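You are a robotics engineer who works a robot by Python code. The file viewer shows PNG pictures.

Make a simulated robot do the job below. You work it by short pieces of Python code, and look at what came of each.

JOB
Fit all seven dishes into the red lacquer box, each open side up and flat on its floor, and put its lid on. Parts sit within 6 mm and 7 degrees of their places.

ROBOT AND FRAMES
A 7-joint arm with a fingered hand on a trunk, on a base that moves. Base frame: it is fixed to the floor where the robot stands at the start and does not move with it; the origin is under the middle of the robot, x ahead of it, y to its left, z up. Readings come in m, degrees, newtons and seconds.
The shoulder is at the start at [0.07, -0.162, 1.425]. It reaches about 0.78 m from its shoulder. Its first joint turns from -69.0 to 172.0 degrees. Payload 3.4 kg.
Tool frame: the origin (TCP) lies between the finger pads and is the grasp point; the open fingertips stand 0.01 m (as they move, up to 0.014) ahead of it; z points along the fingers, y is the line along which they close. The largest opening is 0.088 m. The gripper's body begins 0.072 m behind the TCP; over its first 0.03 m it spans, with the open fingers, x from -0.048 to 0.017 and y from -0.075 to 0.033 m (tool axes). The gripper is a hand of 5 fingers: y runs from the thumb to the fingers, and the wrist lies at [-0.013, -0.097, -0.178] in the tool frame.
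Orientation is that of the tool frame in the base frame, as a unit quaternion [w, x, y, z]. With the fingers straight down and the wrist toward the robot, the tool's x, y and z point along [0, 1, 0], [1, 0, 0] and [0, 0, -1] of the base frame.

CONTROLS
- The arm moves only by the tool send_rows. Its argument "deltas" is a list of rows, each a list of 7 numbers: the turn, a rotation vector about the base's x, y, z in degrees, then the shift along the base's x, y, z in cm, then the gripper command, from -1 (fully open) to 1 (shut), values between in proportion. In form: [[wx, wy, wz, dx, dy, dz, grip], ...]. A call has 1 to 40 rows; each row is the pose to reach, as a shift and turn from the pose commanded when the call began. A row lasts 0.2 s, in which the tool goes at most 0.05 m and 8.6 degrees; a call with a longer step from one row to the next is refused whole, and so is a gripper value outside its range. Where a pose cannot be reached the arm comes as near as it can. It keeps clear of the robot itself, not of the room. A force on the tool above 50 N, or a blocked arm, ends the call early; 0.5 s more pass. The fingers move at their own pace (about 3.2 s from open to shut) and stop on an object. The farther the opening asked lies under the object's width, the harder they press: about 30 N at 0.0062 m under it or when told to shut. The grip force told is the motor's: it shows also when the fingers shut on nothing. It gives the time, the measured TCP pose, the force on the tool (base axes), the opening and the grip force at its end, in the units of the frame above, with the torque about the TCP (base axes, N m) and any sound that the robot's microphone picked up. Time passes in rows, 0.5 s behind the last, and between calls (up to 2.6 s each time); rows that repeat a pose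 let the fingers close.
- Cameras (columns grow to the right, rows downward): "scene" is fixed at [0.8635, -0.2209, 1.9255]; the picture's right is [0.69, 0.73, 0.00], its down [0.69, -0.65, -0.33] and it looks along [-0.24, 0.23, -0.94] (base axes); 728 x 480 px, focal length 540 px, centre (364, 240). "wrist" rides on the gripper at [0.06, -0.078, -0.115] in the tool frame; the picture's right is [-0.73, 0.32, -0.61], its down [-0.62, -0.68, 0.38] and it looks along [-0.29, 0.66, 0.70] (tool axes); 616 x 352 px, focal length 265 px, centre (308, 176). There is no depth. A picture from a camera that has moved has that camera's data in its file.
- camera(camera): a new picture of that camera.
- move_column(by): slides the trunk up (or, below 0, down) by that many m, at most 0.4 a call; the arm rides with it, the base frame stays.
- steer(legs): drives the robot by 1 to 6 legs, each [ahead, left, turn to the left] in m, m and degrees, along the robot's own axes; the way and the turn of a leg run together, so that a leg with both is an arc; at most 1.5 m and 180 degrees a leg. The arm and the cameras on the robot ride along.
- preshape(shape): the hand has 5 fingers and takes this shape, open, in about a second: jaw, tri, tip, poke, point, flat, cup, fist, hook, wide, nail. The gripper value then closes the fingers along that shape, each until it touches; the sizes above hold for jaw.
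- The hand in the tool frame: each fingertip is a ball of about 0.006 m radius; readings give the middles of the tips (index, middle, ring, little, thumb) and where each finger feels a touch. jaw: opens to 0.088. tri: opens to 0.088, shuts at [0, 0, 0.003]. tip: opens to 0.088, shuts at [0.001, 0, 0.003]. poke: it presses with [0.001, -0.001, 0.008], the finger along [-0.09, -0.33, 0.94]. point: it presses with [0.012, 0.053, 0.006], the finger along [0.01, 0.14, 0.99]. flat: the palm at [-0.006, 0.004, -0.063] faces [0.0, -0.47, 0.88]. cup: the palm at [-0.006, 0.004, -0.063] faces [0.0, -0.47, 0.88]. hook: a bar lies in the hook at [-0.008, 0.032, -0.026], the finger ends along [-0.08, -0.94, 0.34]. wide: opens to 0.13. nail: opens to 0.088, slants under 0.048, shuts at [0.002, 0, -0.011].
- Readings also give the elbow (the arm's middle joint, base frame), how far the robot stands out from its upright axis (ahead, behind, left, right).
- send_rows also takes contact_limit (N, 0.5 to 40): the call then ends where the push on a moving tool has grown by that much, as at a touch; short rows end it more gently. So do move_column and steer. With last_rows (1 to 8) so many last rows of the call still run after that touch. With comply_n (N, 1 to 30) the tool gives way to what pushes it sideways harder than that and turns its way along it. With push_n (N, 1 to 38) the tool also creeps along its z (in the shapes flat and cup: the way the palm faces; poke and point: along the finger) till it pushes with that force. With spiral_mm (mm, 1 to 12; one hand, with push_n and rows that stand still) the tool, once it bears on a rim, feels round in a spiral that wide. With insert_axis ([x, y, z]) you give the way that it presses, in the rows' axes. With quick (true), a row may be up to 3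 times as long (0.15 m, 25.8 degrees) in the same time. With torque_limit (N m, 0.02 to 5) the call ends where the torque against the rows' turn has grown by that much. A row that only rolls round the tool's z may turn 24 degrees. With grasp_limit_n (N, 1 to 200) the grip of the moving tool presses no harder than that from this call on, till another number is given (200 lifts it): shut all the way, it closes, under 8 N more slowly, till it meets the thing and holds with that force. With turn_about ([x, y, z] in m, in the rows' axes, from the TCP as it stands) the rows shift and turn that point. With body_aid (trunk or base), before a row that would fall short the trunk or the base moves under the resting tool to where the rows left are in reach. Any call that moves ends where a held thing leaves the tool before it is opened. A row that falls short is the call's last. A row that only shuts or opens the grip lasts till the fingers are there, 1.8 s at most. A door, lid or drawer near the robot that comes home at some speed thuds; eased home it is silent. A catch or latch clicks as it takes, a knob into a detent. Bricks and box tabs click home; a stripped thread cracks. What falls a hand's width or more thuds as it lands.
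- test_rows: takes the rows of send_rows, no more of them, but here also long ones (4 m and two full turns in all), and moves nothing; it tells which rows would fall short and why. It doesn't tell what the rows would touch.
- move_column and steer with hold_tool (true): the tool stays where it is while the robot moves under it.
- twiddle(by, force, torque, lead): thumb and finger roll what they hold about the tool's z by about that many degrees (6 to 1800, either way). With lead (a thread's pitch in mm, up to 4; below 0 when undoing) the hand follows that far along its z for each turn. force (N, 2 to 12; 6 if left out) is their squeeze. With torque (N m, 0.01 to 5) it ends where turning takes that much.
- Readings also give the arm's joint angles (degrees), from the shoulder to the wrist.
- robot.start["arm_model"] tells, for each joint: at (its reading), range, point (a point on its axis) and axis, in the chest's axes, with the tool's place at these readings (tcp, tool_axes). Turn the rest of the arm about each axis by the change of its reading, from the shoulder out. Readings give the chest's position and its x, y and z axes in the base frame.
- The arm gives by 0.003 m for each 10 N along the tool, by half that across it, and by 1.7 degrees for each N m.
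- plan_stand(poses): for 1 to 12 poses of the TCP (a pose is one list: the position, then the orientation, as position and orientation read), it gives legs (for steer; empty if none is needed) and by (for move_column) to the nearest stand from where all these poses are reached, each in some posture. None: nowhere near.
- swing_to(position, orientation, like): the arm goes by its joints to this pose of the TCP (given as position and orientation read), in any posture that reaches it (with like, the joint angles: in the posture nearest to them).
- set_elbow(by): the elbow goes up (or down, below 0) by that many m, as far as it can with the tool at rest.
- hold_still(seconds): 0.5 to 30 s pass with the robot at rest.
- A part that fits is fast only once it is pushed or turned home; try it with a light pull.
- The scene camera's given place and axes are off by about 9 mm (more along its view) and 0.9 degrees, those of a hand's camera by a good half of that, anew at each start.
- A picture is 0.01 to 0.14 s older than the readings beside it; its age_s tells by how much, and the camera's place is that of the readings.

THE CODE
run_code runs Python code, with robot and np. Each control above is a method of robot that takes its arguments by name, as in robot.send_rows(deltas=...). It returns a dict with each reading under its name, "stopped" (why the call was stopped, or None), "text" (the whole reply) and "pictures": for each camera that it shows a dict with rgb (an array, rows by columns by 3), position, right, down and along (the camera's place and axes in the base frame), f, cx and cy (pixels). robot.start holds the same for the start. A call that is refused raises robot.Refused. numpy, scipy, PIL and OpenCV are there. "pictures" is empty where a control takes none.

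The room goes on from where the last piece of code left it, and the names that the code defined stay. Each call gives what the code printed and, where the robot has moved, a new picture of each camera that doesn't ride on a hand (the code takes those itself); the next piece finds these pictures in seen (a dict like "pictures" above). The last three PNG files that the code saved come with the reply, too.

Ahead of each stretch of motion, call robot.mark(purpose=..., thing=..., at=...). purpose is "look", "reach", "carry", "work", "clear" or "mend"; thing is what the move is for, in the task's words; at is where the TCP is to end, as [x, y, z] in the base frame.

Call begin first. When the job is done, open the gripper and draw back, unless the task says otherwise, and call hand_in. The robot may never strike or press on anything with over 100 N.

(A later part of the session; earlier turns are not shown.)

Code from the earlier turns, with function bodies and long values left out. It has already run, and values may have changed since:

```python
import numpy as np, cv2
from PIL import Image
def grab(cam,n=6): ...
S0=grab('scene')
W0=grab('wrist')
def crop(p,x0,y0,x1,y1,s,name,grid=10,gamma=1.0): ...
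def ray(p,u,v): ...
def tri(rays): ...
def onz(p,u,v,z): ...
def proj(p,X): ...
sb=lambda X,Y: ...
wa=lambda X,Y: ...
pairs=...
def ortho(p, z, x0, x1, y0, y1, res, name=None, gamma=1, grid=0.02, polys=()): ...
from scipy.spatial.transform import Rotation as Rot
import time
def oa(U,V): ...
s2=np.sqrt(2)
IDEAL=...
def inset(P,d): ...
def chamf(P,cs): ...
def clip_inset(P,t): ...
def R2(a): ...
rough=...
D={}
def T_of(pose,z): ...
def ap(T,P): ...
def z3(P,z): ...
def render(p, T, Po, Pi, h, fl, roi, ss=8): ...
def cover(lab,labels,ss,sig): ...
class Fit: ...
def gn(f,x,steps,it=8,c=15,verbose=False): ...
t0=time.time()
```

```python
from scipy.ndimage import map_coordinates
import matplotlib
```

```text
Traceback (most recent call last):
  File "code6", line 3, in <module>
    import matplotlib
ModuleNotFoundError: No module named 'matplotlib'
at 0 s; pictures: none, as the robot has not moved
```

```python
from scipy.ndimage import map_coordinates
def samp(p,P,order=3):
    uv=proj(p,P)-0.5
    return np.stack([map_coordinates(p['f32'][...,c],[uv[...,1],uv[...,0]],order=order,mode='nearest') for c in range(3)],-1)
ob=lambda U,V:np.array([0.93-V*0.0004,0.02-U*0.0004])
Cb=np.array([ob(230,300),ob(763,367),ob(696,900),ob(160,836)]);print(Cb,Cb.mean(0))
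e=Cb[0]-Cb[3]+Cb[1]-Cb[2];ab=np.degrees(np.arctan2(e[1],e[0]));print(ab)
BOX=np.array([*Cb.mean(0),ab])
for k in range(4):
    T=T_of(BOX+[0,0,90*k],0.818)
    r=np.arange(0.093,0.112,0.001);t=np.linspace(-0.08,0.08,100)
    Rr,Tt=np.meshgrid(r,t,indexing='ij')
    c=samp(S0,ap(T,np.stack([Rr,Tt,0*Rr],-1))).mean(1)
    print(k,'cam',ap(np.linalg.inv(T),S0['position'][None]))
    for a,b in zip(r,c):print('  %.0f'%(a*1000),b.round(),end=';')
    print()
crop(S0,245,265,405,425,9,'a.png',gamma=0.7)
crop(W0,360,100,520,340,5,'b.png',gamma=0.6)
crop(S0,475,140,600,250,11,'c.png',gamma=0.8)
```

```text
[[ 0.81   -0.072 ]
 [ 0.7832 -0.2852]
 [ 0.57   -0.2584]
 [ 0.5956 -0.044 ]] [ 0.6897 -0.1649]
-7.303055371546125
0 cam [[ 0.1795 -0.0335  1.1075]]
  93 [34. 27. 26.];  94 [37. 25. 24.];  95 [44. 22. 22.];  96 [54. 21. 20.];  97 [68. 22. 22.];  98 [86. 29. 29.];  99 [102.  35.  36.];  100 [107.  37.  38.];  101 [102.  33.  33.];  102 [91. 24. 25.];  103 [80. 17. 18.];  104 [73. 15. 15.];  105 [66. 14. 13.];  106 [62. 17. 14.];  107 [67. 32. 25.];  108 [86. 60. 50.];  109 [107.  91.  78.];  110 [117. 107.  92.];  111 [114. 109.  92.];  112 [111. 108.  89.];
1 cam [[-0.0335 -0.1795  1.1075]]
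  93 [74. 63. 59.];  94 [76. 62. 59.];  95 [78. 59. 57.];  96 [79. 53. 53.];  97 [86. 51. 53.];  98 [105.  63.  66.];  99 [128.  79.  83.];  100 [139.  86.  88.];  101 [136.  83.  83.];  102 [129.  79.  77.];  103 [119.  74.  69.];  104 [108.  68.  62.];  105 [99. 66. 58.];  106 [96. 68. 59.];  107 [95. 71. 61.];  108 [91. 70. 59.];  109 [83. 63. 51.];  110 [76. 57. 44.];  111 [73. 55. 41.];  112 [73. 56. 41.];
2 cam [[-0.1795  0.0335  1.1075]]
  93 [69. 60. 55.];  94 [70. 61. 55.];  95 [71. 60. 55.];  96 [67. 53. 48.];  97 [55. 36. 32.];  98 [42. 17. 14.];  99 [44. 13. 10.];  100 [67. 30. 27.];  101 [102.  61.  57.];  102 [135.  91.  86.];  103 [154. 109. 103.];  104 [155. 112. 105.];  105 [146. 107.  99.];  106 [137. 102.  93.];  107 [133. 103.  93.];  108 [134. 110.  98.];  109 [134. 115. 100.];  110 [126. 111.  95.];  111 [117. 104.  87.];  112 [112. 101.  83.];
3 cam [[0.0335 0.1795 1.1075]]
  93 [29. 24. 22.];  94 [29. 23. 21.];  95 [31. 21. 20.];  96 [33. 17. 17.];  97 [41. 18. 18.];  98 [59. 26. 27.];  99 [76. 33. 35.];  100 [84. 34. 35.];  101 [86. 31. 32.];  102 [84. 28. 29.];  103 [75. 22. 21.];  104 [65. 15. 14.];  105 [58. 13. 12.];  106 [54. 15. 13.];  107 [53. 20. 16.];  108 [56. 28. 23.];  109 [58. 37. 30.];  110 [57. 40. 33.];  111 [54. 41. 32.];  112 [53. 41. 32.];
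at 0 s; pictures: a.png, b.png, c.png
```

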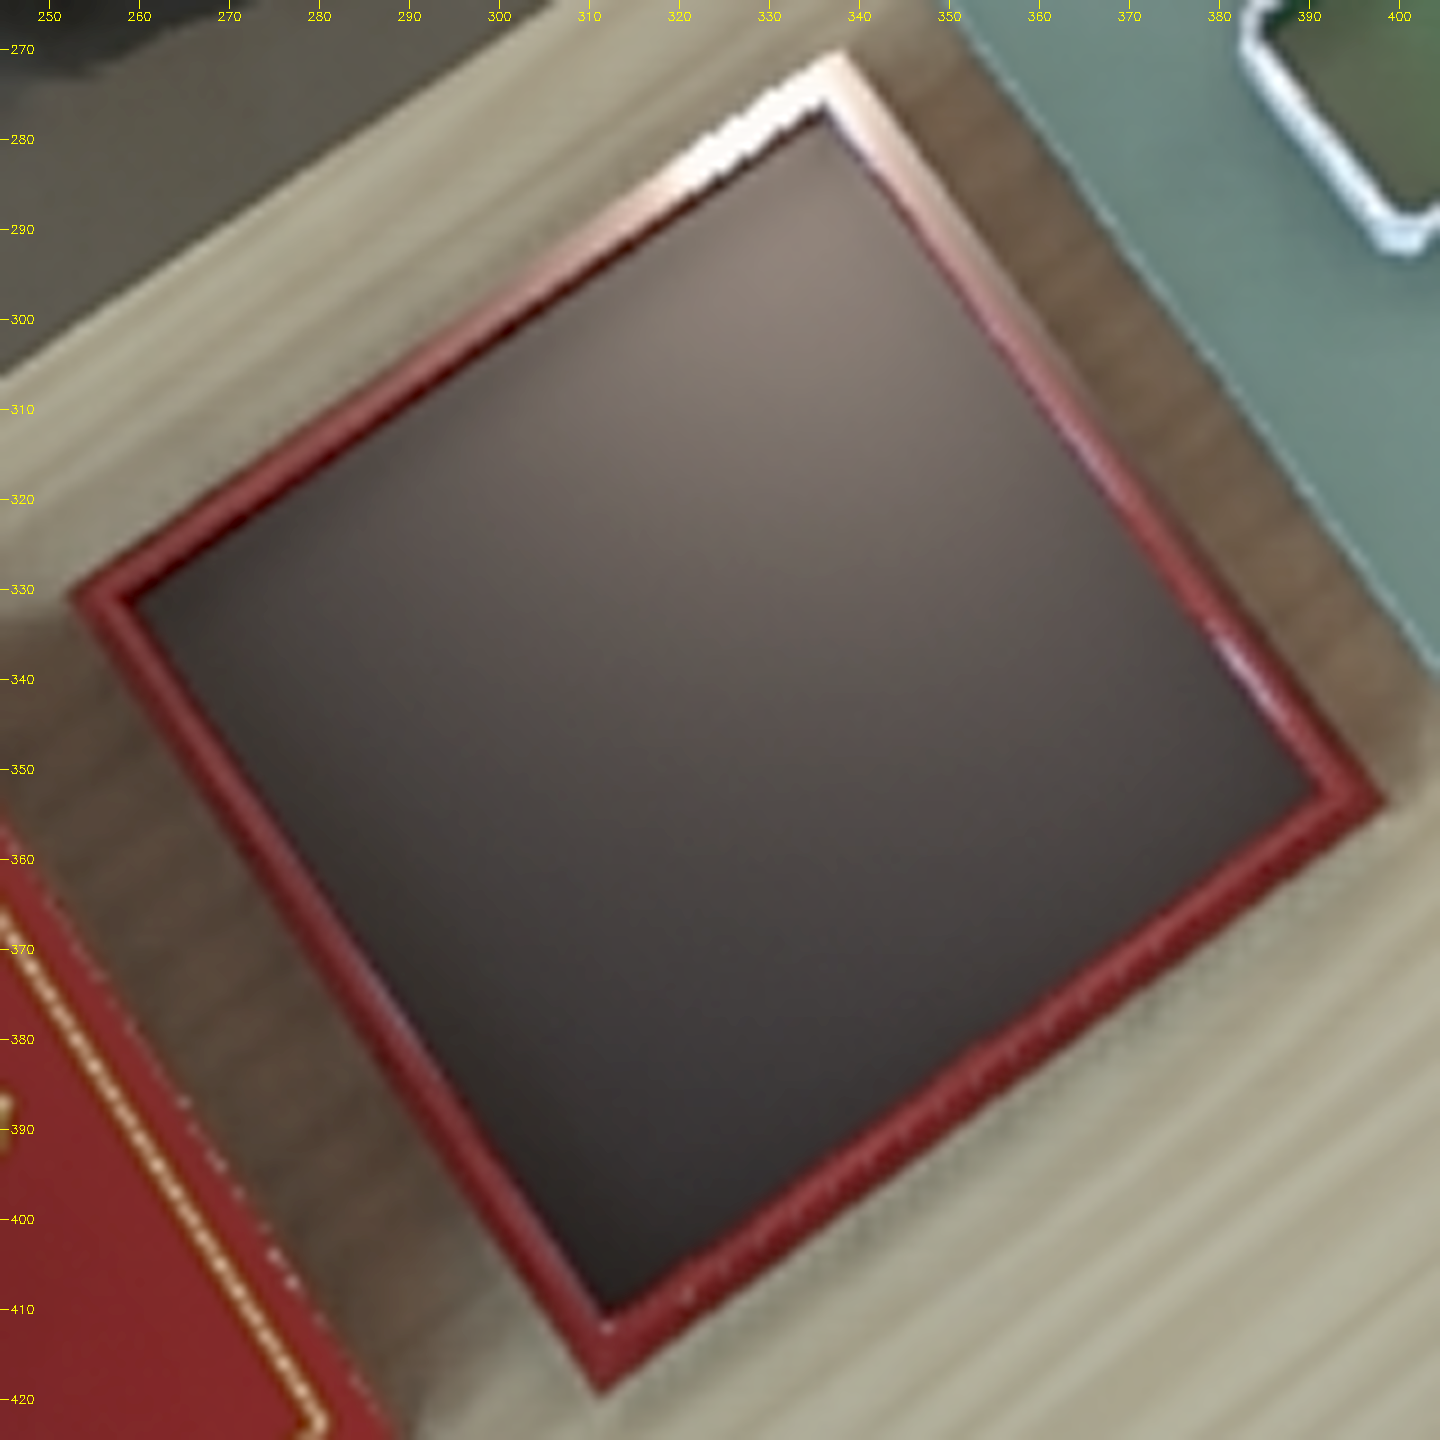

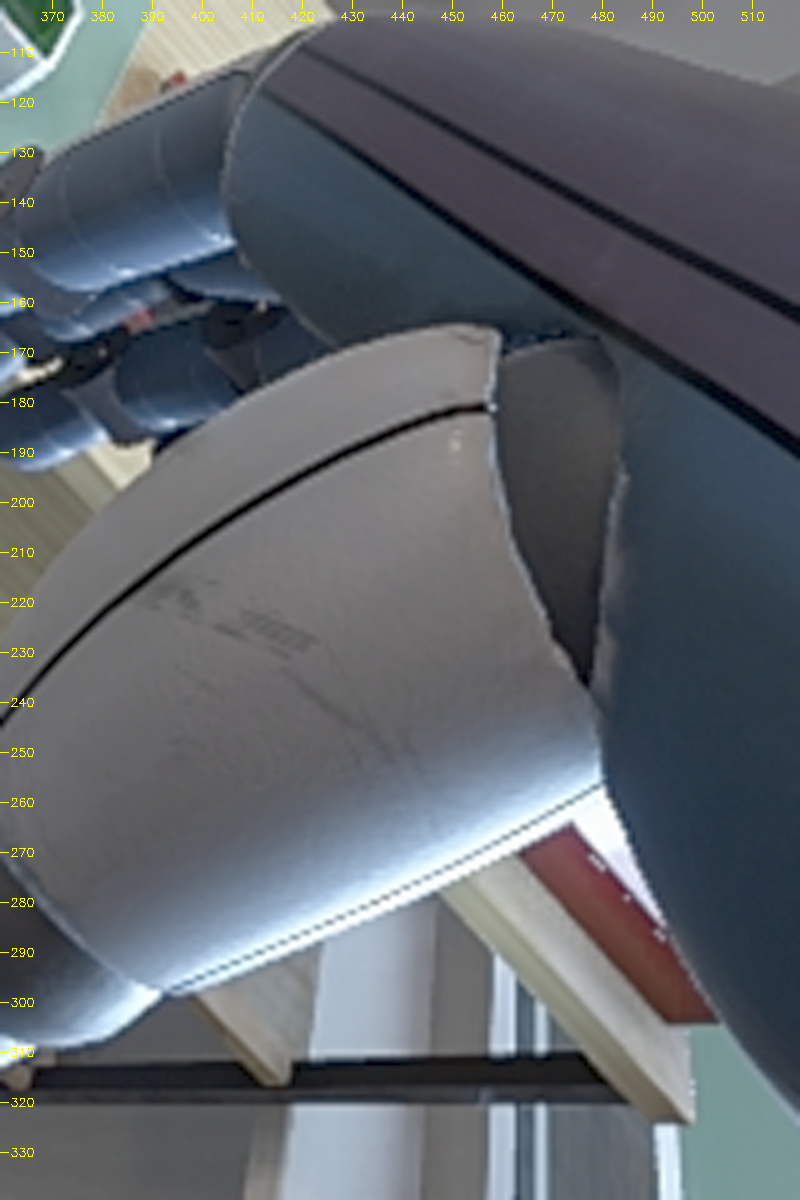

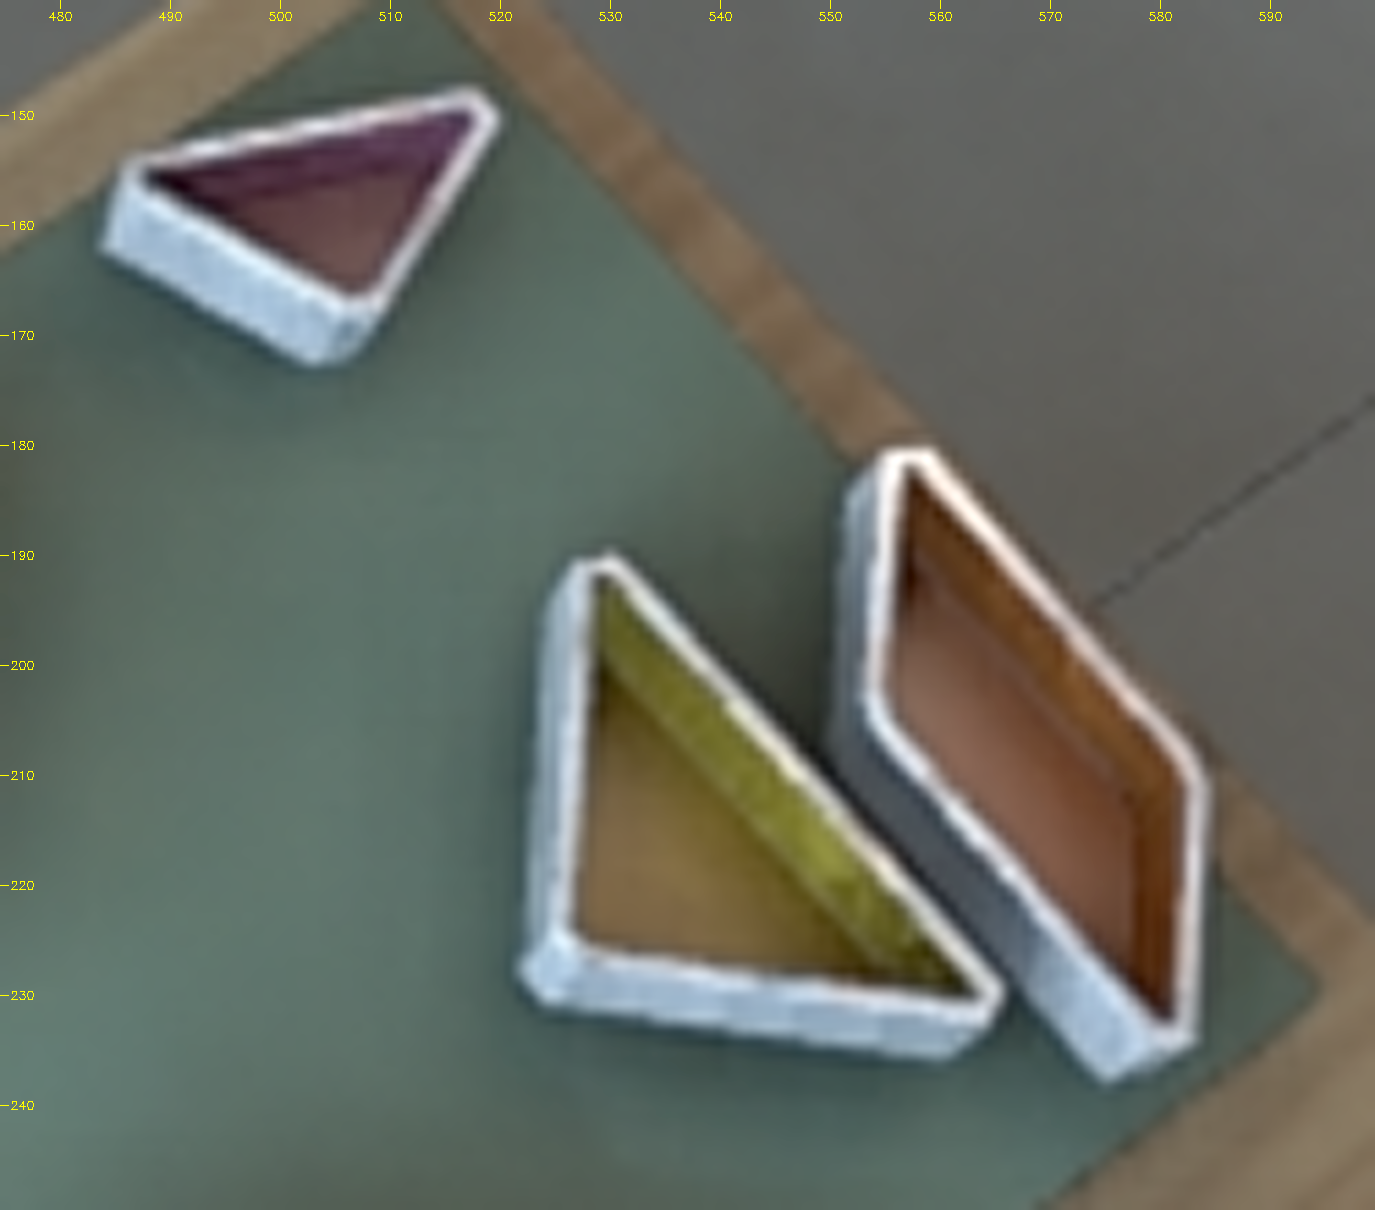

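```python
am=robot.start['arm_model']
Q0=np.array(am['at']);RNG=np.array(am['range']);PT=np.array(am['point']);AX=np.array(am['axis']);AX/=np.linalg.norm(AX,axis=1)[:,None]
TCP0=np.array(am['tcp']);RT0=np.array(am['tool_axes']).T
def rotm(a,t):
    K=np.array([[0,-a[2],a[1]],[a[2],0,-a[0]],[-a[1],a[0],0]]);return np.eye(3)+np.sin(t)*K+(1-np.cos(t))*K@K
def fk(q):
    R=np.eye(3);t=np.zeros(3);pts=[];axs=[]
    for i in range(7):
        pts.append(R@PT[i]+t);axs.append(R@AX[i])
        Ri=rotm(AX[i],np.radians(q[i]-Q0[i]));t=t+R@(PT[i]-Ri@PT[i]);R=R@Ri
    return R@TCP0+t,R@RT0,np.array(pts),np.array(axs)
p_,R_,pts,axs=fk(np.zeros(7));print(pts,axs,p_)
def Rdown(psi):
    a=np.radians(psi);y=np.array([np.cos(a),np.sin(a),0]);z=np.array([0,0,-1.]);return np.c_[np.cross(y,z),y,z]
def ik(p,R,stand,q,it=60,m=4):
    Rc=Rot.from_euler('z',stand[2],degrees=True).as_matrix()
    p=Rc.T@(np.array(p)-[stand[0],stand[1],stand[3]]);R=Rc.T@R
    lo=RNG[:,0]+m;hi=RNG[:,1]-m;lo[3]=22
    q=np.clip(q,lo,hi)
    for k in range(it):
        pp,RR,pts,axs=fk(q)
        e=np.r_[p-pp,0.2*Rot.from_matrix(R@RR.T).as_rotvec()]
        if np.linalg.norm(e)<3e-4:break
        J=np.r_[np.cross(axs,pp-pts).T,0.2*axs.T]
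        free=np.ones(7,bool)
        for _ in range(3):
            Jf=J*free;dq=np.degrees(Jf.T@np.linalg.solve(Jf@Jf.T+3e-4*np.eye(6),e))
            bad=((q<=lo+1e-6)&(dq<0))|((q>=hi-1e-6)&(dq>0))
            if not bad.any():break
            free&=~bad
        dq*=min(1,20/max(1e-9,np.abs(dq).max()));q=np.clip(q+dq,lo,hi)
    return q,np.linalg.norm(e),Rc@pts[3]+[stand[0],stand[1],stand[3]]
def yawrange(p,stand):
    sh=np.array(stand[:2])+R2(stand[2])@[0.07,-0.161]
    c=np.round(np.degrees(np.arctan2(p[1]-sh[1],p[0]-sh[0])))
    q,e,_=ik(p,Rdown(c),stand,np.array([30,20,0,60,0,0,0.]),it=100)
    if e>1e-3: 
        q,e,_=ik(p,Rdown(c),stand,Q0.copy(),it=100)
        if e>1e-3:return None
    out=[]
    for s in(-1,1):
        qq=q.copy();a=c
        while abs(a-c)<200:
            q2,e,_=ik(p,Rdown(a+s*10),stand,qq,it=25)
            if e>1e-3:break
            qq=q2;a+=s*10
        out.append(int(a))
    return out
for u,v in[(0,65),(150,368),(50,195)]:print(onz(S0,u,v,0))
pl={'box':(0.69,-0.165),'boxfar':(0.75,-0.22),'lid':(0.636,-0.417),**{k:d['pose'][:2] for k,d in D.items()}}
for st in [(0.24,0.1,0,1.2),(0.25,0.2,0,1.25),(0.24,0.1,45,1.2),(0.24,0.1,45,1.3),(0.24,0.1,70,1.25)]:
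    print(st,{k:yawrange([*v,0.81],st) for k,v in pl.items()})
```

```text
[[ 0.0707 -0.0946  0.    ]
 [ 0.0707 -0.1611  0.    ]
 [ 0.0707 -0.1611 -0.0926]
 [ 0.0991 -0.1613 -0.3089]
 [ 0.0705 -0.1613 -0.3924]
 [ 0.0704 -0.1614 -0.57  ]
 [ 0.0703 -0.1614 -0.625 ]] [[ 0.     -1.      0.0004]
 [-1.      0.      0.0006]
 [-0.0006 -0.0005 -1.    ]
 [ 0.0001 -1.      0.0005]
 [-0.0005 -0.0005 -1.    ]
 [ 0.0001 -1.      0.0006]
 [-0.0006 -0.0006 -1.    ]] [ 0.0405 -0.1489 -0.7703]
[-1.2611 -0.3467  0.    ]
[ 0.2074 -0.628   0.    ]
[-0.5969 -0.5219  0.    ]
(0.24, 0.1, 0, 1.2) {'box': [-95, 145], 'boxfar': [-140, 90], 'lid': [-158, 52], 'bigA': [21, 161], 'bigB': [-25, 65], 'sq': [-73, 167], 's1': [-27, 93], 's2': None, 'med': None, 'par': None}
(0.25, 0.2, 0, 1.25) {'box': [-169, 101], 'boxfar': [-121, 49], 'lid': [-115, -15], 'bigA': [-19, 201], 'bigB': [-44, 66], 'sq': [-47, 203], 's1': [-68, 82], 's2': [8, 118], 'med': [4, 54], 'par': None}
(0.24, 0.1, 45, 1.2) {'box': [-45, 105], 'boxfar': [-66, 94], 'lid': [-153, 27], 'bigA': [39, 239], 'bigB': [-101, 129], 'sq': [4, 204], 's1': [-97, 143], 's2': [26, 176], 'med': [-51, 119], 'par': [-8, 82]}
(0.24, 0.1, 45, 1.3) {'box': [-185, 165], 'boxfar': [-156, 64], 'lid': [-133, -13], 'bigA': [-21, 239], 'bigB': [-71, 99], 'sq': [-56, 204], 's1': [-127, 113], 's2': [-14, 136], 'med': [-21, 89], 'par': None}
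(0.24, 0.1, 70, 1.25) {'box': [-155, 85], 'boxfar': [-135, 45], 'lid': [-117, -37], 'bigA': [-12, 228], 'bigB': [-120, 130], 'sq': [-191, 189], 's1': [-147, 133], 's2': [-9, 211], 'med': [-77, 133], 'par': [-43, 97]}
at 0 s; pictures: none, as the robot has not moved
```

```python
pl={'boxNL':(0.64,-0.11),'box':(0.69,-0.165),'boxfar':(0.75,-0.22),'lid':(0.636,-0.417),**{k:d['pose'][:2] for k,d in D.items()}}
for st in [(0.24,0.1,55,1.25),(0.245,0.13,55,1.27),(0.235,0.07,60,1.25),(0.245,0.13,45,1.25),(0.245,0.13,60,1.3)]:
    print(st,{k:yawrange([*v,0.81 if k!='lid' else 0.835],st) for k,v in pl.items()})
    print('   up',{k:yawrange([*v,0.87],st) for k,v in pl.items()})
LAY={'bigF':('big',[(4,0),(4,4),(2,2)]),'bigL':('big',[(4,4),(0,4),(2,2)]),'par':('parL',[(2,0),(4,0),(3,1),(1,1)]),
'sC':('small',[(1,1),(3,1),(2,2)]),'sq':('sq',[(1,1),(2,2),(1,3),(0,2)]),'sW':('small',[(0,4),(0,2),(1,3)]),'med':('med',[(2,0),(0,2),(0,0)])}
LP={}
for k,(ty,pts) in LAY.items():
    Q=np.array(pts,float)-2;P=IDEAL[ty];H=(Q-Q.mean(0)).T@P; a=np.degrees(np.arctan2(H[1,0]-H[0,1],H[0,0]+H[1,1]))
    assert np.abs(Q-Q.mean(0)-P@R2(a).T).max()<1e-6,k
    LP[k]=np.array([*Q.mean(0),a])
wrap=lambda a:(a+180)%360-180
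for r in range(4):
    print('layout',r)
    for k,(ty,pts) in LAY.items():
        for n,d in D.items():
            if d['ty']!=ty:continue
            rot=wrap(LP[k][2]+90*r+BOX[2]-d['pose'][2]);P=IDEAL[ty];s=''
            for i in range(len(P)):
                e=P[(i+1)%len(P)]-P[i];al=np.degrees(np.arctan2(-e[0],e[1]))+d['pose'][2]
                s+=' e%d fin %4.0f->%4.0f |'%(i,wrap(al+180),wrap(al+180+rot))
            print('  ',k,n,'%.0f'%rot,s)
```

```text
(0.24, 0.1, 55, 1.25) {'boxNL': [-198, 122], 'box': [-180, 130], 'boxfar': [-160, 70], 'lid': [-145, 5], 'bigA': [-14, 236], 'bigB': [-104, 126], 'sq': [-41, 199], 's1': [-141, 139], 's2': [-5, 185], 'med': [-53, 117], 'par': [-20, 80]}
   up {'boxNL': [-38, 82], 'box': [-50, 80], 'boxfar': [-60, 70], 'lid': [-135, 5], 'bigA': [36, 236], 'bigB': [-84, 136], 'sq': [-1, 199], 's1': [-31, 149], 's2': [-45, 185], 'med': [-73, 137], 'par': [-30, 100]}
(0.245, 0.13, 55, 1.27) {'boxNL': [-193, 137], 'box': [-174, 136], 'boxfar': [-153, 57], 'lid': [-127, -27], 'bigA': [-19, 231], 'bigB': [-108, 122], 'sq': [-58, 192], 's1': [-145, 135], 's2': [-7, 193], 'med': [-65, 115], 'par': [-22, 88]}
   up {'boxNL': [-243, 87], 'box': [-184, 76], 'boxfar': [-153, 67], 'lid': [-137, -17], 'bigA': [1, 231], 'bigB': [-118, 142], 'sq': [-18, 192], 's1': [-155, 155], 's2': [13, 203], 'med': [-85, 135], 'par': [-42, 108]}
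(0.235, 0.07, 60, 1.25) {'boxNL': [-195, 115], 'box': [-177, 113], 'boxfar': [-158, 82], 'lid': [-134, 6], 'bigA': [-12, 238], 'bigB': [-102, 118], 'sq': [-38, 202], 's1': [-139, 141], 's2': [-4, 176], 'med': [-52, 108], 'par': [-9, 71]}
   up {'boxNL': [-35, 85], 'box': [-47, 83], 'boxfar': [-58, 72], 'lid': [-134, 16], 'bigA': [38, 238], 'bigB': [-82, 138], 'sq': [2, 192], 's1': [-39, 151], 's2': [-44, 186], 'med': [-62, 128], 'par': [-29, 91]}
(0.245, 0.13, 45, 1.25) {'boxNL': [-217, 163], 'box': [-189, 161], 'boxfar': [-160, 70], 'lid': [-145, -5], 'bigA': [-15, 235], 'bigB': [-104, 126], 'sq': [-42, 198], 's1': [-141, 139], 's2': [5, 175], 'med': [-53, 117], 'par': [-10, 80]}
   up {'boxNL': [-37, 93], 'box': [-49, 91], 'boxfar': [-60, 80], 'lid': [-145, 5], 'bigA': [35, 235], 'bigB': [-84, 136], 'sq': [-2, 198], 's1': [-91, 149], 's2': [-45, 185], 'med': [-23, 127], 'par': [-30, 100]}
(0.245, 0.13, 60, 1.3) {'boxNL': [-175, 155], 'box': [-165, 95], 'boxfar': [-135, 35], 'lid': [-108, -48], 'bigA': [-31, 229], 'bigB': [-109, 111], 'sq': [-191, 189], 's1': [-137, 123], 's2': [-18, 192], 'med': [-57, 113], 'par': [-23, 77]}
   up {'boxNL': [-185, 95], 'box': [-165, 85], 'boxfar': [-145, 55], 'lid': [-118, -28], 'bigA': [-11, 229], 'bigB': [-119, 131], 'sq': [-41, 189], 's1': [-157, 143], 's2': [2, 222], 'med': [-77, 133], 'par': [-43, 107]}
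layout 0
   bigF bigA 177  e0 fin   -4-> 173 | e1 fin  131-> -52 | e2 fin -139->  38 |
   bigF bigB -0  e0 fin  173-> 173 | e1 fin  -52-> -52 | e2 fin   38->  38 |
   bigL bigA -93  e0 fin   -4-> -97 | e1 fin  131->  38 | e2 fin -139-> 128 |
   bigL bigB 90  e0 fin  173-> -97 | e1 fin  -52->  38 | e2 fin   38-> 128 |
   par par 2  e0 fin   81->  83 | e1 fin -144->-142 | e2 fin  -99-> -97 | e3 fin   36->  38 |
   sC s1 -157  e0 fin -121->  83 | e1 fin   14->-142 | e2 fin  104-> -52 |
   sC s2 114  e0 fin  -31->  83 | e1 fin  104->-142 | e2 fin -166-> -52 |
   sq sq 134  e0 fin   -7-> 128 | e1 fin   83->-142 | e2 fin  173-> -52 | e3 fin  -97->  38 |
   sW s1 113  e0 fin -121->  -7 | e1 fin   14-> 128 | e2 fin  104->-142 |
   sW s2 24  e0 fin  -31->  -7 | e1 fin  104-> 128 | e2 fin -166->-142 |
   med med -45  e0 fin  -97->-142 | e1 fin   38->  -7 | e2 fin  128->  83 |
layout 1
   bigF bigA -93  e0 fin   -4-> -97 | e1 fin  131->  38 | e2 fin -139-> 128 |
   bigF bigB 90  e0 fin  173-> -97 | e1 fin  -52->  38 | e2 fin   38-> 128 |
   bigL bigA -3  e0 fin   -4->  -7 | e1 fin  131-> 128 | e2 fin -139->-142 |
   bigL bigB 180  e0 fin  173->  -7 | e1 fin  -52-> 128 | e2 fin   38->-142 |
   par par 92  e0 fin   81-> 173 | e1 fin -144-> -52 | e2 fin  -99->  -7 | e3 fin   36-> 128 |
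   sC s1 -67  e0 fin -121-> 173 | e1 fin   14-> -52 | e2 fin  104->  38 |
   sC s2 -156  e0 fin  -31-> 173 | e1 fin  104-> -52 | e2 fin -166->  38 |
   sq sq -136  e0 fin   -7->-142 | e1 fin   83-> -52 | e2 fin  173->  38 | e3 fin  -97-> 128 |
   sW s1 -157  e0 fin -121->  83 | e1 fin   14->-142 | e2 fin  104-> -52 |
   sW s2 114  e0 fin  -31->  83 | e1 fin  104->-142 | e2 fin -166-> -52 |
   med med 45  e0 fin  -97-> -52 | e1 fin   38->  83 | e2 fin  128-> 173 |
layout 2
   bigF bigA -3  e0 fin   -4->  -7 | e1 fin  131-> 128 | e2 fin -139->-142 |
   bigF bigB 180  e0 fin  173->  -7 | e1 fin  -52-> 128 | e2 fin   38->-142 |
   bigL bigA 87  e0 fin   -4->  83 | e1 fin  131->-142 | e2 fin -139-> -52 |
   bigL bigB -90  e0 fin  173->  83 | e1 fin  -52->-142 | e2 fin   38-> -52 |
   par par -178  e0 fin   81-> -97 | e1 fin -144->  38 | e2 fin  -99->  83 | e3 fin   36->-142 |
   sC s1 23  e0 fin -121-> -97 | e1 fin   14->  38 | e2 fin  104-> 128 |
   sC s2 -66  e0 fin  -31-> -97 | e1 fin  104->  38 | e2 fin -166-> 128 |
   sq sq -46  e0 fin   -7-> -52 | e1 fin   83->  38 | e2 fin  173-> 128 | e3 fin  -97->-142 |
   sW s1 -67  e0 fin -121-> 173 | e1 fin   14-> -52 | e2 fin  104->  38 |
   sW s2 -156  e0 fin  -31-> 173 | e1 fin  104-> -52 | e2 fin -166->  38 |
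   med med 135  e0 fin  -97->  38 | e1 fin   38-> 173 | e2 fin  128-> -97 |
layout 3
   bigF bigA 87  e0 fin   -4->  83 | e1 fin  131->-142 | e2 fin -139-> -52 |
   bigF bigB -90  e0 fin  173->  83 | e1 fin  -52->-142 | e2 fin   38-> -52 |
   bigL bigA 177  e0 fin   -4-> 173 | e1 fin  131-> -52 | e2 fin -139->  38 |
   bigL bigB -0  e0 fin  173-> 173 | e1 fin  -52-> -52 | e2 fin   38->  38 |
   par par -88  e0 fin   81->  -7 | e1 fin -144-> 128 | e2 fin  -99-> 173 | e3 fin   36-> -52 |
   sC s1 113  e0 fin -121->  -7 | e1 fin   14-> 128 | e2 fin  104->-142 |
   sC s2 24  e0 fin  -31->  -7 | e1 fin  104-> 128 | e2 fin -166->-142 |
   sq sq 44  e0 fin   -7->  38 | e1 fin   83-> 128 | e2 fin  173->-142 | e3 fin  -97-> -52 |
   sW s1 23  e0 fin -121-> -97 | e1 fin   14->  38 | e2 fin  104-> 128 |
   sW s2 -66  e0 fin  -31-> -97 | e1 fin  104->  38 | e2 fin -166-> 128 |
   med med -135  e0 fin  -97-> 128 | e1 fin   38-> -97 | e2 fin  128->  -7 |
at 0 s; pictures: none, as the robot has not moved
```

```python
robot.mark(purpose='reach',thing='large blue triangular dish',at=[0.83,0.232,0.81])
r=robot.preshape(shape='tri');print(r['text'])
W1=grab('wrist');crop(W1,0,0,616,352,2,'a.png',grid=50,gamma=0.7)
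```

```text
clock: 0.9
position: [0.2335, 0.1422, 0.9606]
orientation: [0.0, 0.707, 0.707, 0.002]
force: [-0.3, -1.2, -0.4]
moment: [-0.01, 0.04, 0.0]
grip_width: 0.0863
grip_force: 0.0
shape: tri
fingertips: [[0.0066, 0.0488, 0.0021], [-0.0071, 0.0497, 0.0025], [-0.0215, -0.0073, -0.0427], [-0.0307, -0.0068, -0.0464], [0.0, -0.0503, 0.0012]]
joint angles: [-13.0, -6.3, -63.4, 99.5, -46.7, -80.2, 60.6]
elbow: [0.0163, -0.1052, 1.1242]
trunk travel left (down, up): [-0.911, 0.029]
robot x, y, heading: [0.0011, 0.0001, 0.3]
stands out: [0.298, 0.261, 0.261, 0.261]
chest position: [-0.0014, 0.0001, 1.425]
chest axes: [[1.0, 0.0, 0.0005], [0.0, 1.0, 0.0004], [-0.0005, -0.0004, 1.0]]
at 1 s; pictures: scene, a.png
```

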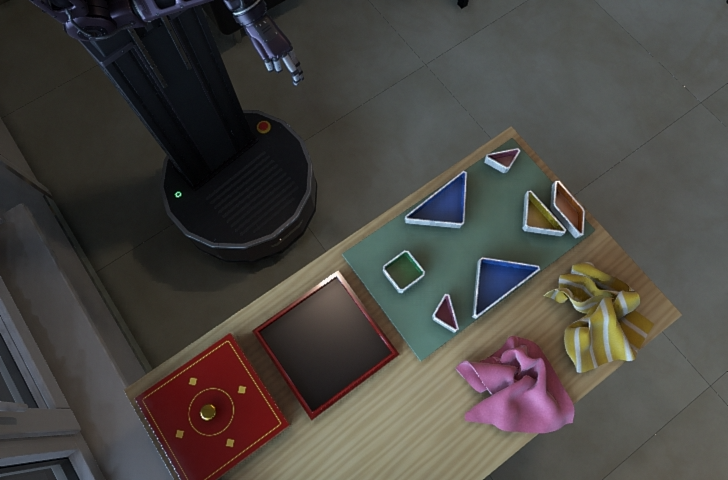

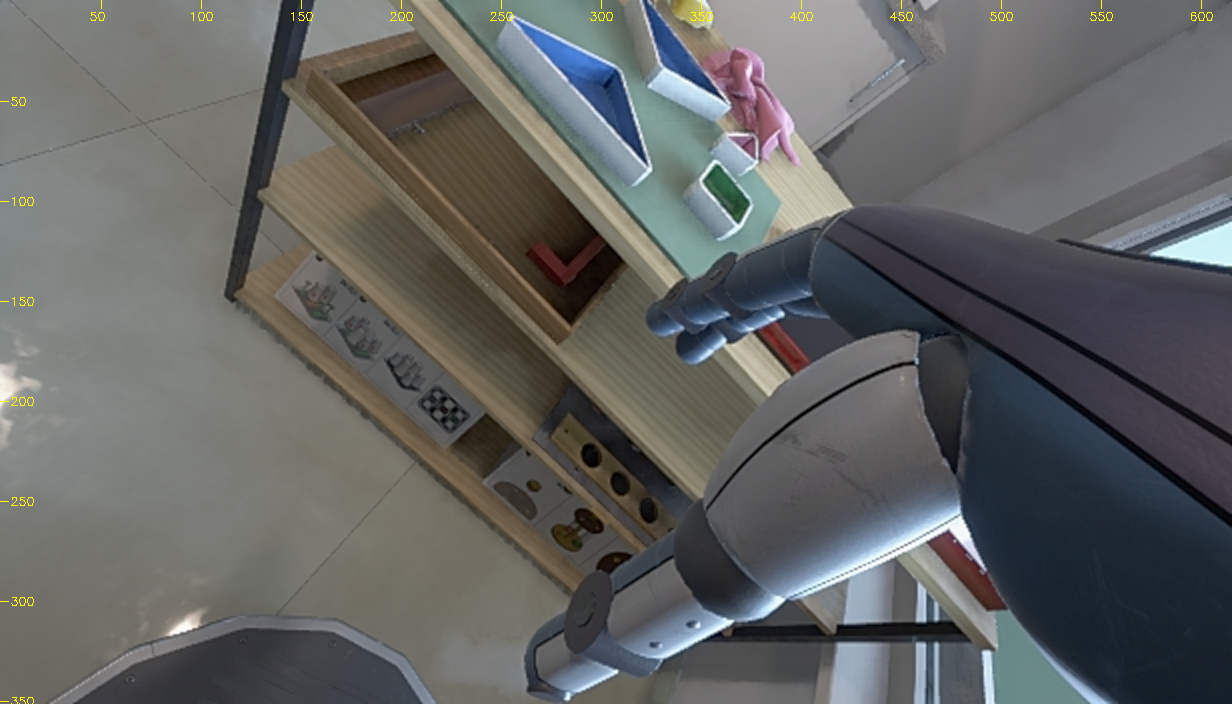

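```python
nT=np.array([np.cos(np.radians(-7.3)),np.sin(np.radians(-7.3))])
f=onz(W1,115,150,0);print('post foot',f,f[:2]@nT)
for u,v in[(145,43),(132,97),(118,147),(285,170),(149,32)]:
    o,d=ray(W1,u,v);s=(0.541-o[:2]@nT)/(d[:2]@nT);print(o+s*d)
assert f[:2]@nT>0.52
LOG=[];VIEWS={}
def Tq(r):
    T=np.eye(4);q=r['orientation'];T[:3,:3]=Rot.from_quat([q[1],q[2],q[3],q[0]]).as_matrix();T[:3,3]=r['position'];return T
def yaw_of(R): return np.degrees(np.arctan2(R[1,1],R[0,1]))
def note(r,show=True):
    global LAST
    LAST=r;LOG.append({k:v for k,v in r.items() if k!='pictures'})
    T=Tq(r)
    if show:
        print('t',r['clock'],'pos',np.array(r['position']),'yaw %.2f'%yaw_of(T[:3,:3]),'z',T[:3,2].round(3),'F',r['force'],'M',r['moment'],'w',r['grip_width'],'gf',r['grip_force'],'stop',r['stopped'])
        print('   q',r['joint angles'],'chest z',r['chest position'][2],{k:v for k,v in r.items() if k not in robot.start})
    return r
def view(name,n=4,scene=False):
    w=grab('wrist',n);w['T']=Tq(LAST);w['tips']=np.array(LAST['fingertips']);VIEWS[name]=w
    if scene: w['scene']=grab('scene',n)
    return w
W0['T']=Tq(robot.start);W0['tips']=np.array(robot.start['fingertips']);W1['T']=Tq(r);W1['tips']=np.array(r['fingertips']);VIEWS['w1']=W1
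r=note(robot.steer(legs=[[0.282,-0.006,55]]));print(r['text'])
w=view('w2');crop(w,0,0,616,352,2,'a.png',grid=50,gamma=0.7)
```

```text
post foot [0.6359 0.4961 0.    ] 0.5677083378218708
[0.6049 0.4645 0.5864]
[0.6049 0.4641 0.3942]
[0.6057 0.4702 0.1007]
[0.5543 0.0695 0.6199]
[0.6046 0.4618 0.6198]
t 3.9 pos [0.2615 0.3923 0.9611] yaw 55.09 z [ 0.001  0.002 -1.   ] F [-0.6, 0.5, -0.6] M [0.01, 0.0, -0.03] w 0.0863 gf 0.0 stop None
   q [-13.1, -6.3, -63.4, 99.6, -46.7, -80.2, 60.6] chest z 1.425 {}
clock: 3.9
position: [0.2615, 0.3923, 0.9611]
orientation: [0.0, 0.3, 0.954, 0.001]
force: [-0.6, 0.5, -0.6]
moment: [0.01, 0.0, -0.03]
grip_width: 0.0863
grip_force: 0.0
shape: tri
fingertips: [[0.0066, 0.0488, 0.0021], [-0.0071, 0.0497, 0.0025], [-0.021, -0.0061, -0.0463], [-0.0294, -0.007, -0.0523], [0.0, -0.0503, 0.0012]]
joint angles: [-13.1, -6.3, -63.4, 99.6, -46.7, -80.2, 60.6]
elbow: [0.3376, 0.0731, 1.1274]
trunk travel left (down, up): [-0.911, 0.029]
robot x, y, heading: [0.2419, 0.1246, 55.2]
stands out: [0.297, 0.261, 0.261, 0.261]
chest position: [0.2435, 0.1189, 1.425]
chest axes: [[0.572, 0.8202, 0.0012], [-0.8202, 0.572, 0.0004], [-0.0004, -0.0012, 1.0]]
at 4 s; pictures: scene, a.png
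```

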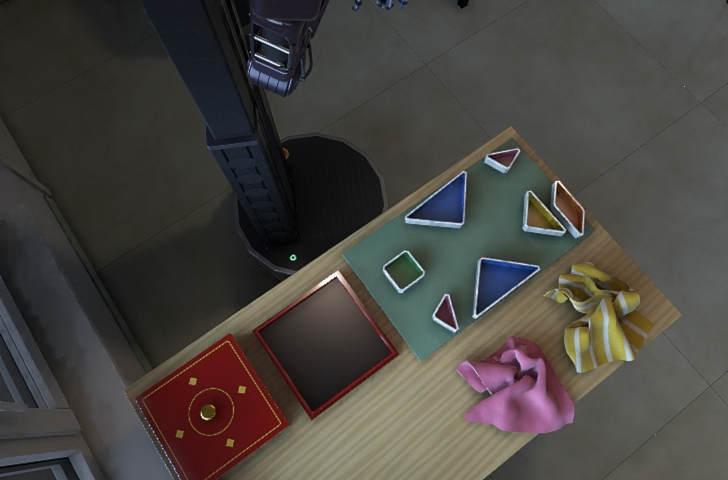

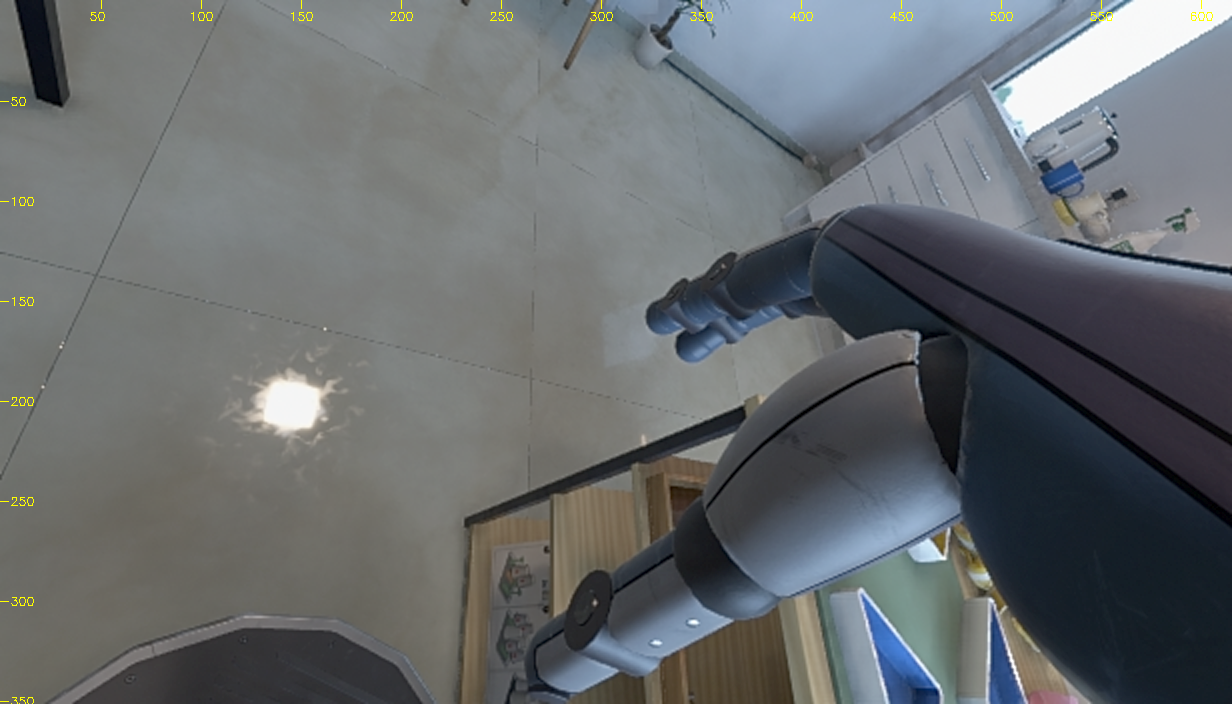

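```python
G=lambda w:float(np.clip(1-2*w/0.088,-1,1))
GRIP=-1.0
def fillet(P,rad):
    P=[np.array(p,float) for p in P];out=[P[0]]
    rad=np.broadcast_to(rad,(max(len(P)-2,1),))
    for i in range(1,len(P)-1):
        a=P[i-1]-P[i];b=P[i+1]-P[i];la=np.linalg.norm(a);lb=np.linalg.norm(b)
        A=P[i]+a/la*min(rad[i-1],la*0.5);B=P[i]+b/lb*min(rad[i-1],lb*0.5)
        for t in np.linspace(0,1,12): out.append((1-t)**2*A+2*t*(1-t)*P[i]+t*t*B)
    out.append(P[-1]);return np.array(out)
def mkrows(way,R=None,turn=None,grip=None,v=0.2,w=38,rad=0.03,rspan=(0,1),gspan=(0,1),ramp=0.6,hold=0,T0=None,nmin=2):
    T0=Tq(LAST) if T0 is None else T0
    P=fillet([T0[:3,3]]+list(way),rad);s=np.r_[0,np.cumsum(np.linalg.norm(np.diff(P,axis=0),axis=1))];Ln=s[-1]
    if R is None: dy=0;rest=np.zeros(3)
    else:
        dy=wrap(yaw_of(R)-yaw_of(T0[:3,:3]))
        if turn is not None: dy+=360*np.round((turn-dy)/360)
        rest=Rot.from_matrix(Rot.from_euler('z',-dy,degrees=True).as_matrix()@R@T0[:3,:3].T).as_rotvec()
    ang=np.hypot(dy,np.degrees(np.linalg.norm(rest)))
    Tc=max(Ln/v,ang/w/(rspan[1]-rspan[0]));rp=min(ramp,Tc+1e-6);n=max(nmin,int(np.ceil((Tc+rp)/0.2)))
    tt=np.linspace(0,1,401);a=max(rp/(Tc+rp+1e-9),1e-3);vel=np.minimum(1,np.minimum(tt,1-tt)/a);U=np.cumsum(vel);U=(U-U[0])/(U[-1]-U[0])
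    g1=GRIP if grip is None else grip;rows=[]
    for k in range(1,n+1):
        u=np.interp(k/n,tt,U);p=np.array([np.interp(u*Ln,s,P[:,j]) for j in range(3)])
        ur=np.clip((u-rspan[0])/(rspan[1]-rspan[0]),0,1);ug=np.clip((k/n-gspan[0])/(gspan[1]-gspan[0]),0,1)
        rv=(Rot.from_euler('z',dy*ur,degrees=True)*Rot.from_rotvec(rest*ur)).as_rotvec(degrees=True)
        rows.append([*map(float,rv),*map(float,(p-T0[:3,3])*100),float(GRIP+(g1-GRIP)*ug)])
    return rows+[rows[-1]]*hold
def send(rows,show=True,**kw):
    global GRIP
    r=robot.send_rows(deltas=rows,**kw);GRIP=rows[-1][6];return note(r,show)
rows=mkrows([[0.63,0.29,0.95]],Rdown(42),grip=G(0.03))
t=robot.test_rows(deltas=rows);print(len(rows),t)
```

```text
13 {'stopped': None, 'text': 'every row is in reach\nfingertips at the last pose, as now bent (base frame): [[0.662, 0.329, 0.948], [0.672, 0.32, 0.947], [0.64, 0.272, 0.996], [0.645, 0.264, 1.002], [0.593, 0.258, 0.949]]', 'every row is in reach': '', 'fingertips at the last pose, as now bent (base frame)': [[0.662, 0.329, 0.948], [0.672, 0.32, 0.947], [0.64, 0.272, 0.996], [0.645, 0.264, 1.002], [0.593, 0.258, 0.949]], 'pictures': {}}
at 4 s; pictures: scene
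```

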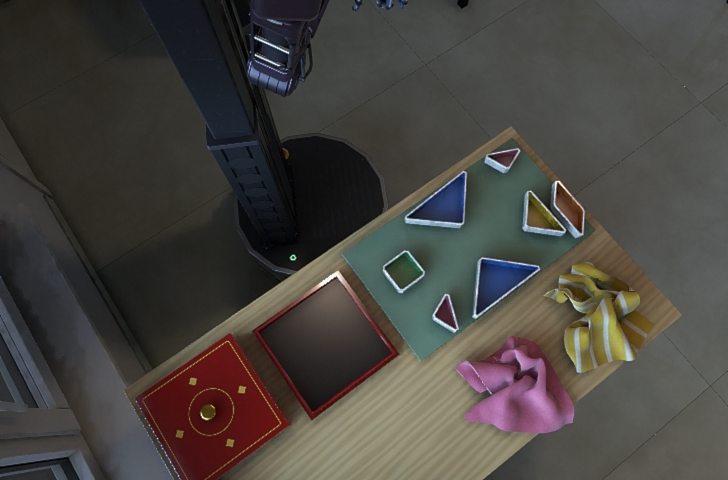

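```python
robot.mark(purpose='reach',thing='large blue triangular dish',at=[0.825,0.145,0.81])
rows=mkrows([[0.68,0.21,0.92]],Rdown(42),grip=G(0.026))
print(robot.test_rows(deltas=rows)['text'])
r=send(rows);print(r['fingertips'],r['elbow'])
w=view('w3')
r=note(robot.move_column(by=-0.14,hold_tool=True));print(r['elbow'])
w=view('w4',scene=True);crop(w,0,0,616,352,2,'a.png',grid=50,gamma=0.7)
```

```text
every row is in reach
fingertips at the last pose, as now bent (base frame): [[0.712, 0.249, 0.918], [0.722, 0.24, 0.917], [0.69, 0.192, 0.966], [0.695, 0.184, 0.972], [0.643, 0.178, 0.919]]
t 7.9 pos [0.6815 0.2122 0.9205] yaw 42.10 z [-0.004 -0.    -1.   ] F [0.6, -0.5, 0.5] M [0.0, -0.02, -0.01] w 0.0235 gf 0.0 stop None
   q [-23.1, 48.1, -17.8, 107.4, 1.2, -43.4, 59.5] chest z 1.4243 {"joints allow a turn about the tool's z of": [80.0, -40.0]}
[[0.0067, 0.0186, 0.0027], [-0.0083, 0.0194, 0.0045], [-0.021, -0.0061, -0.0463], [-0.0294, -0.007, -0.0523], [-0.0001, -0.0184, 0.003]] [0.5654, -0.0909, 1.2192]
t 10.5 pos [0.6799 0.211  0.9212] yaw 42.10 z [-0.004 -0.    -1.   ] F [-0.3, -0.8, 0.7] M [0.01, 0.0, 0.01] w 0.0235 gf 0.1 stop None
   q [-34.8, 66.6, -1.3, 134.1, 14.9, -59.9, 66.7] chest z 1.2875 {}
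[0.6238, -0.1159, 1.1717]
at 10 s; pictures: scene, a.png
```

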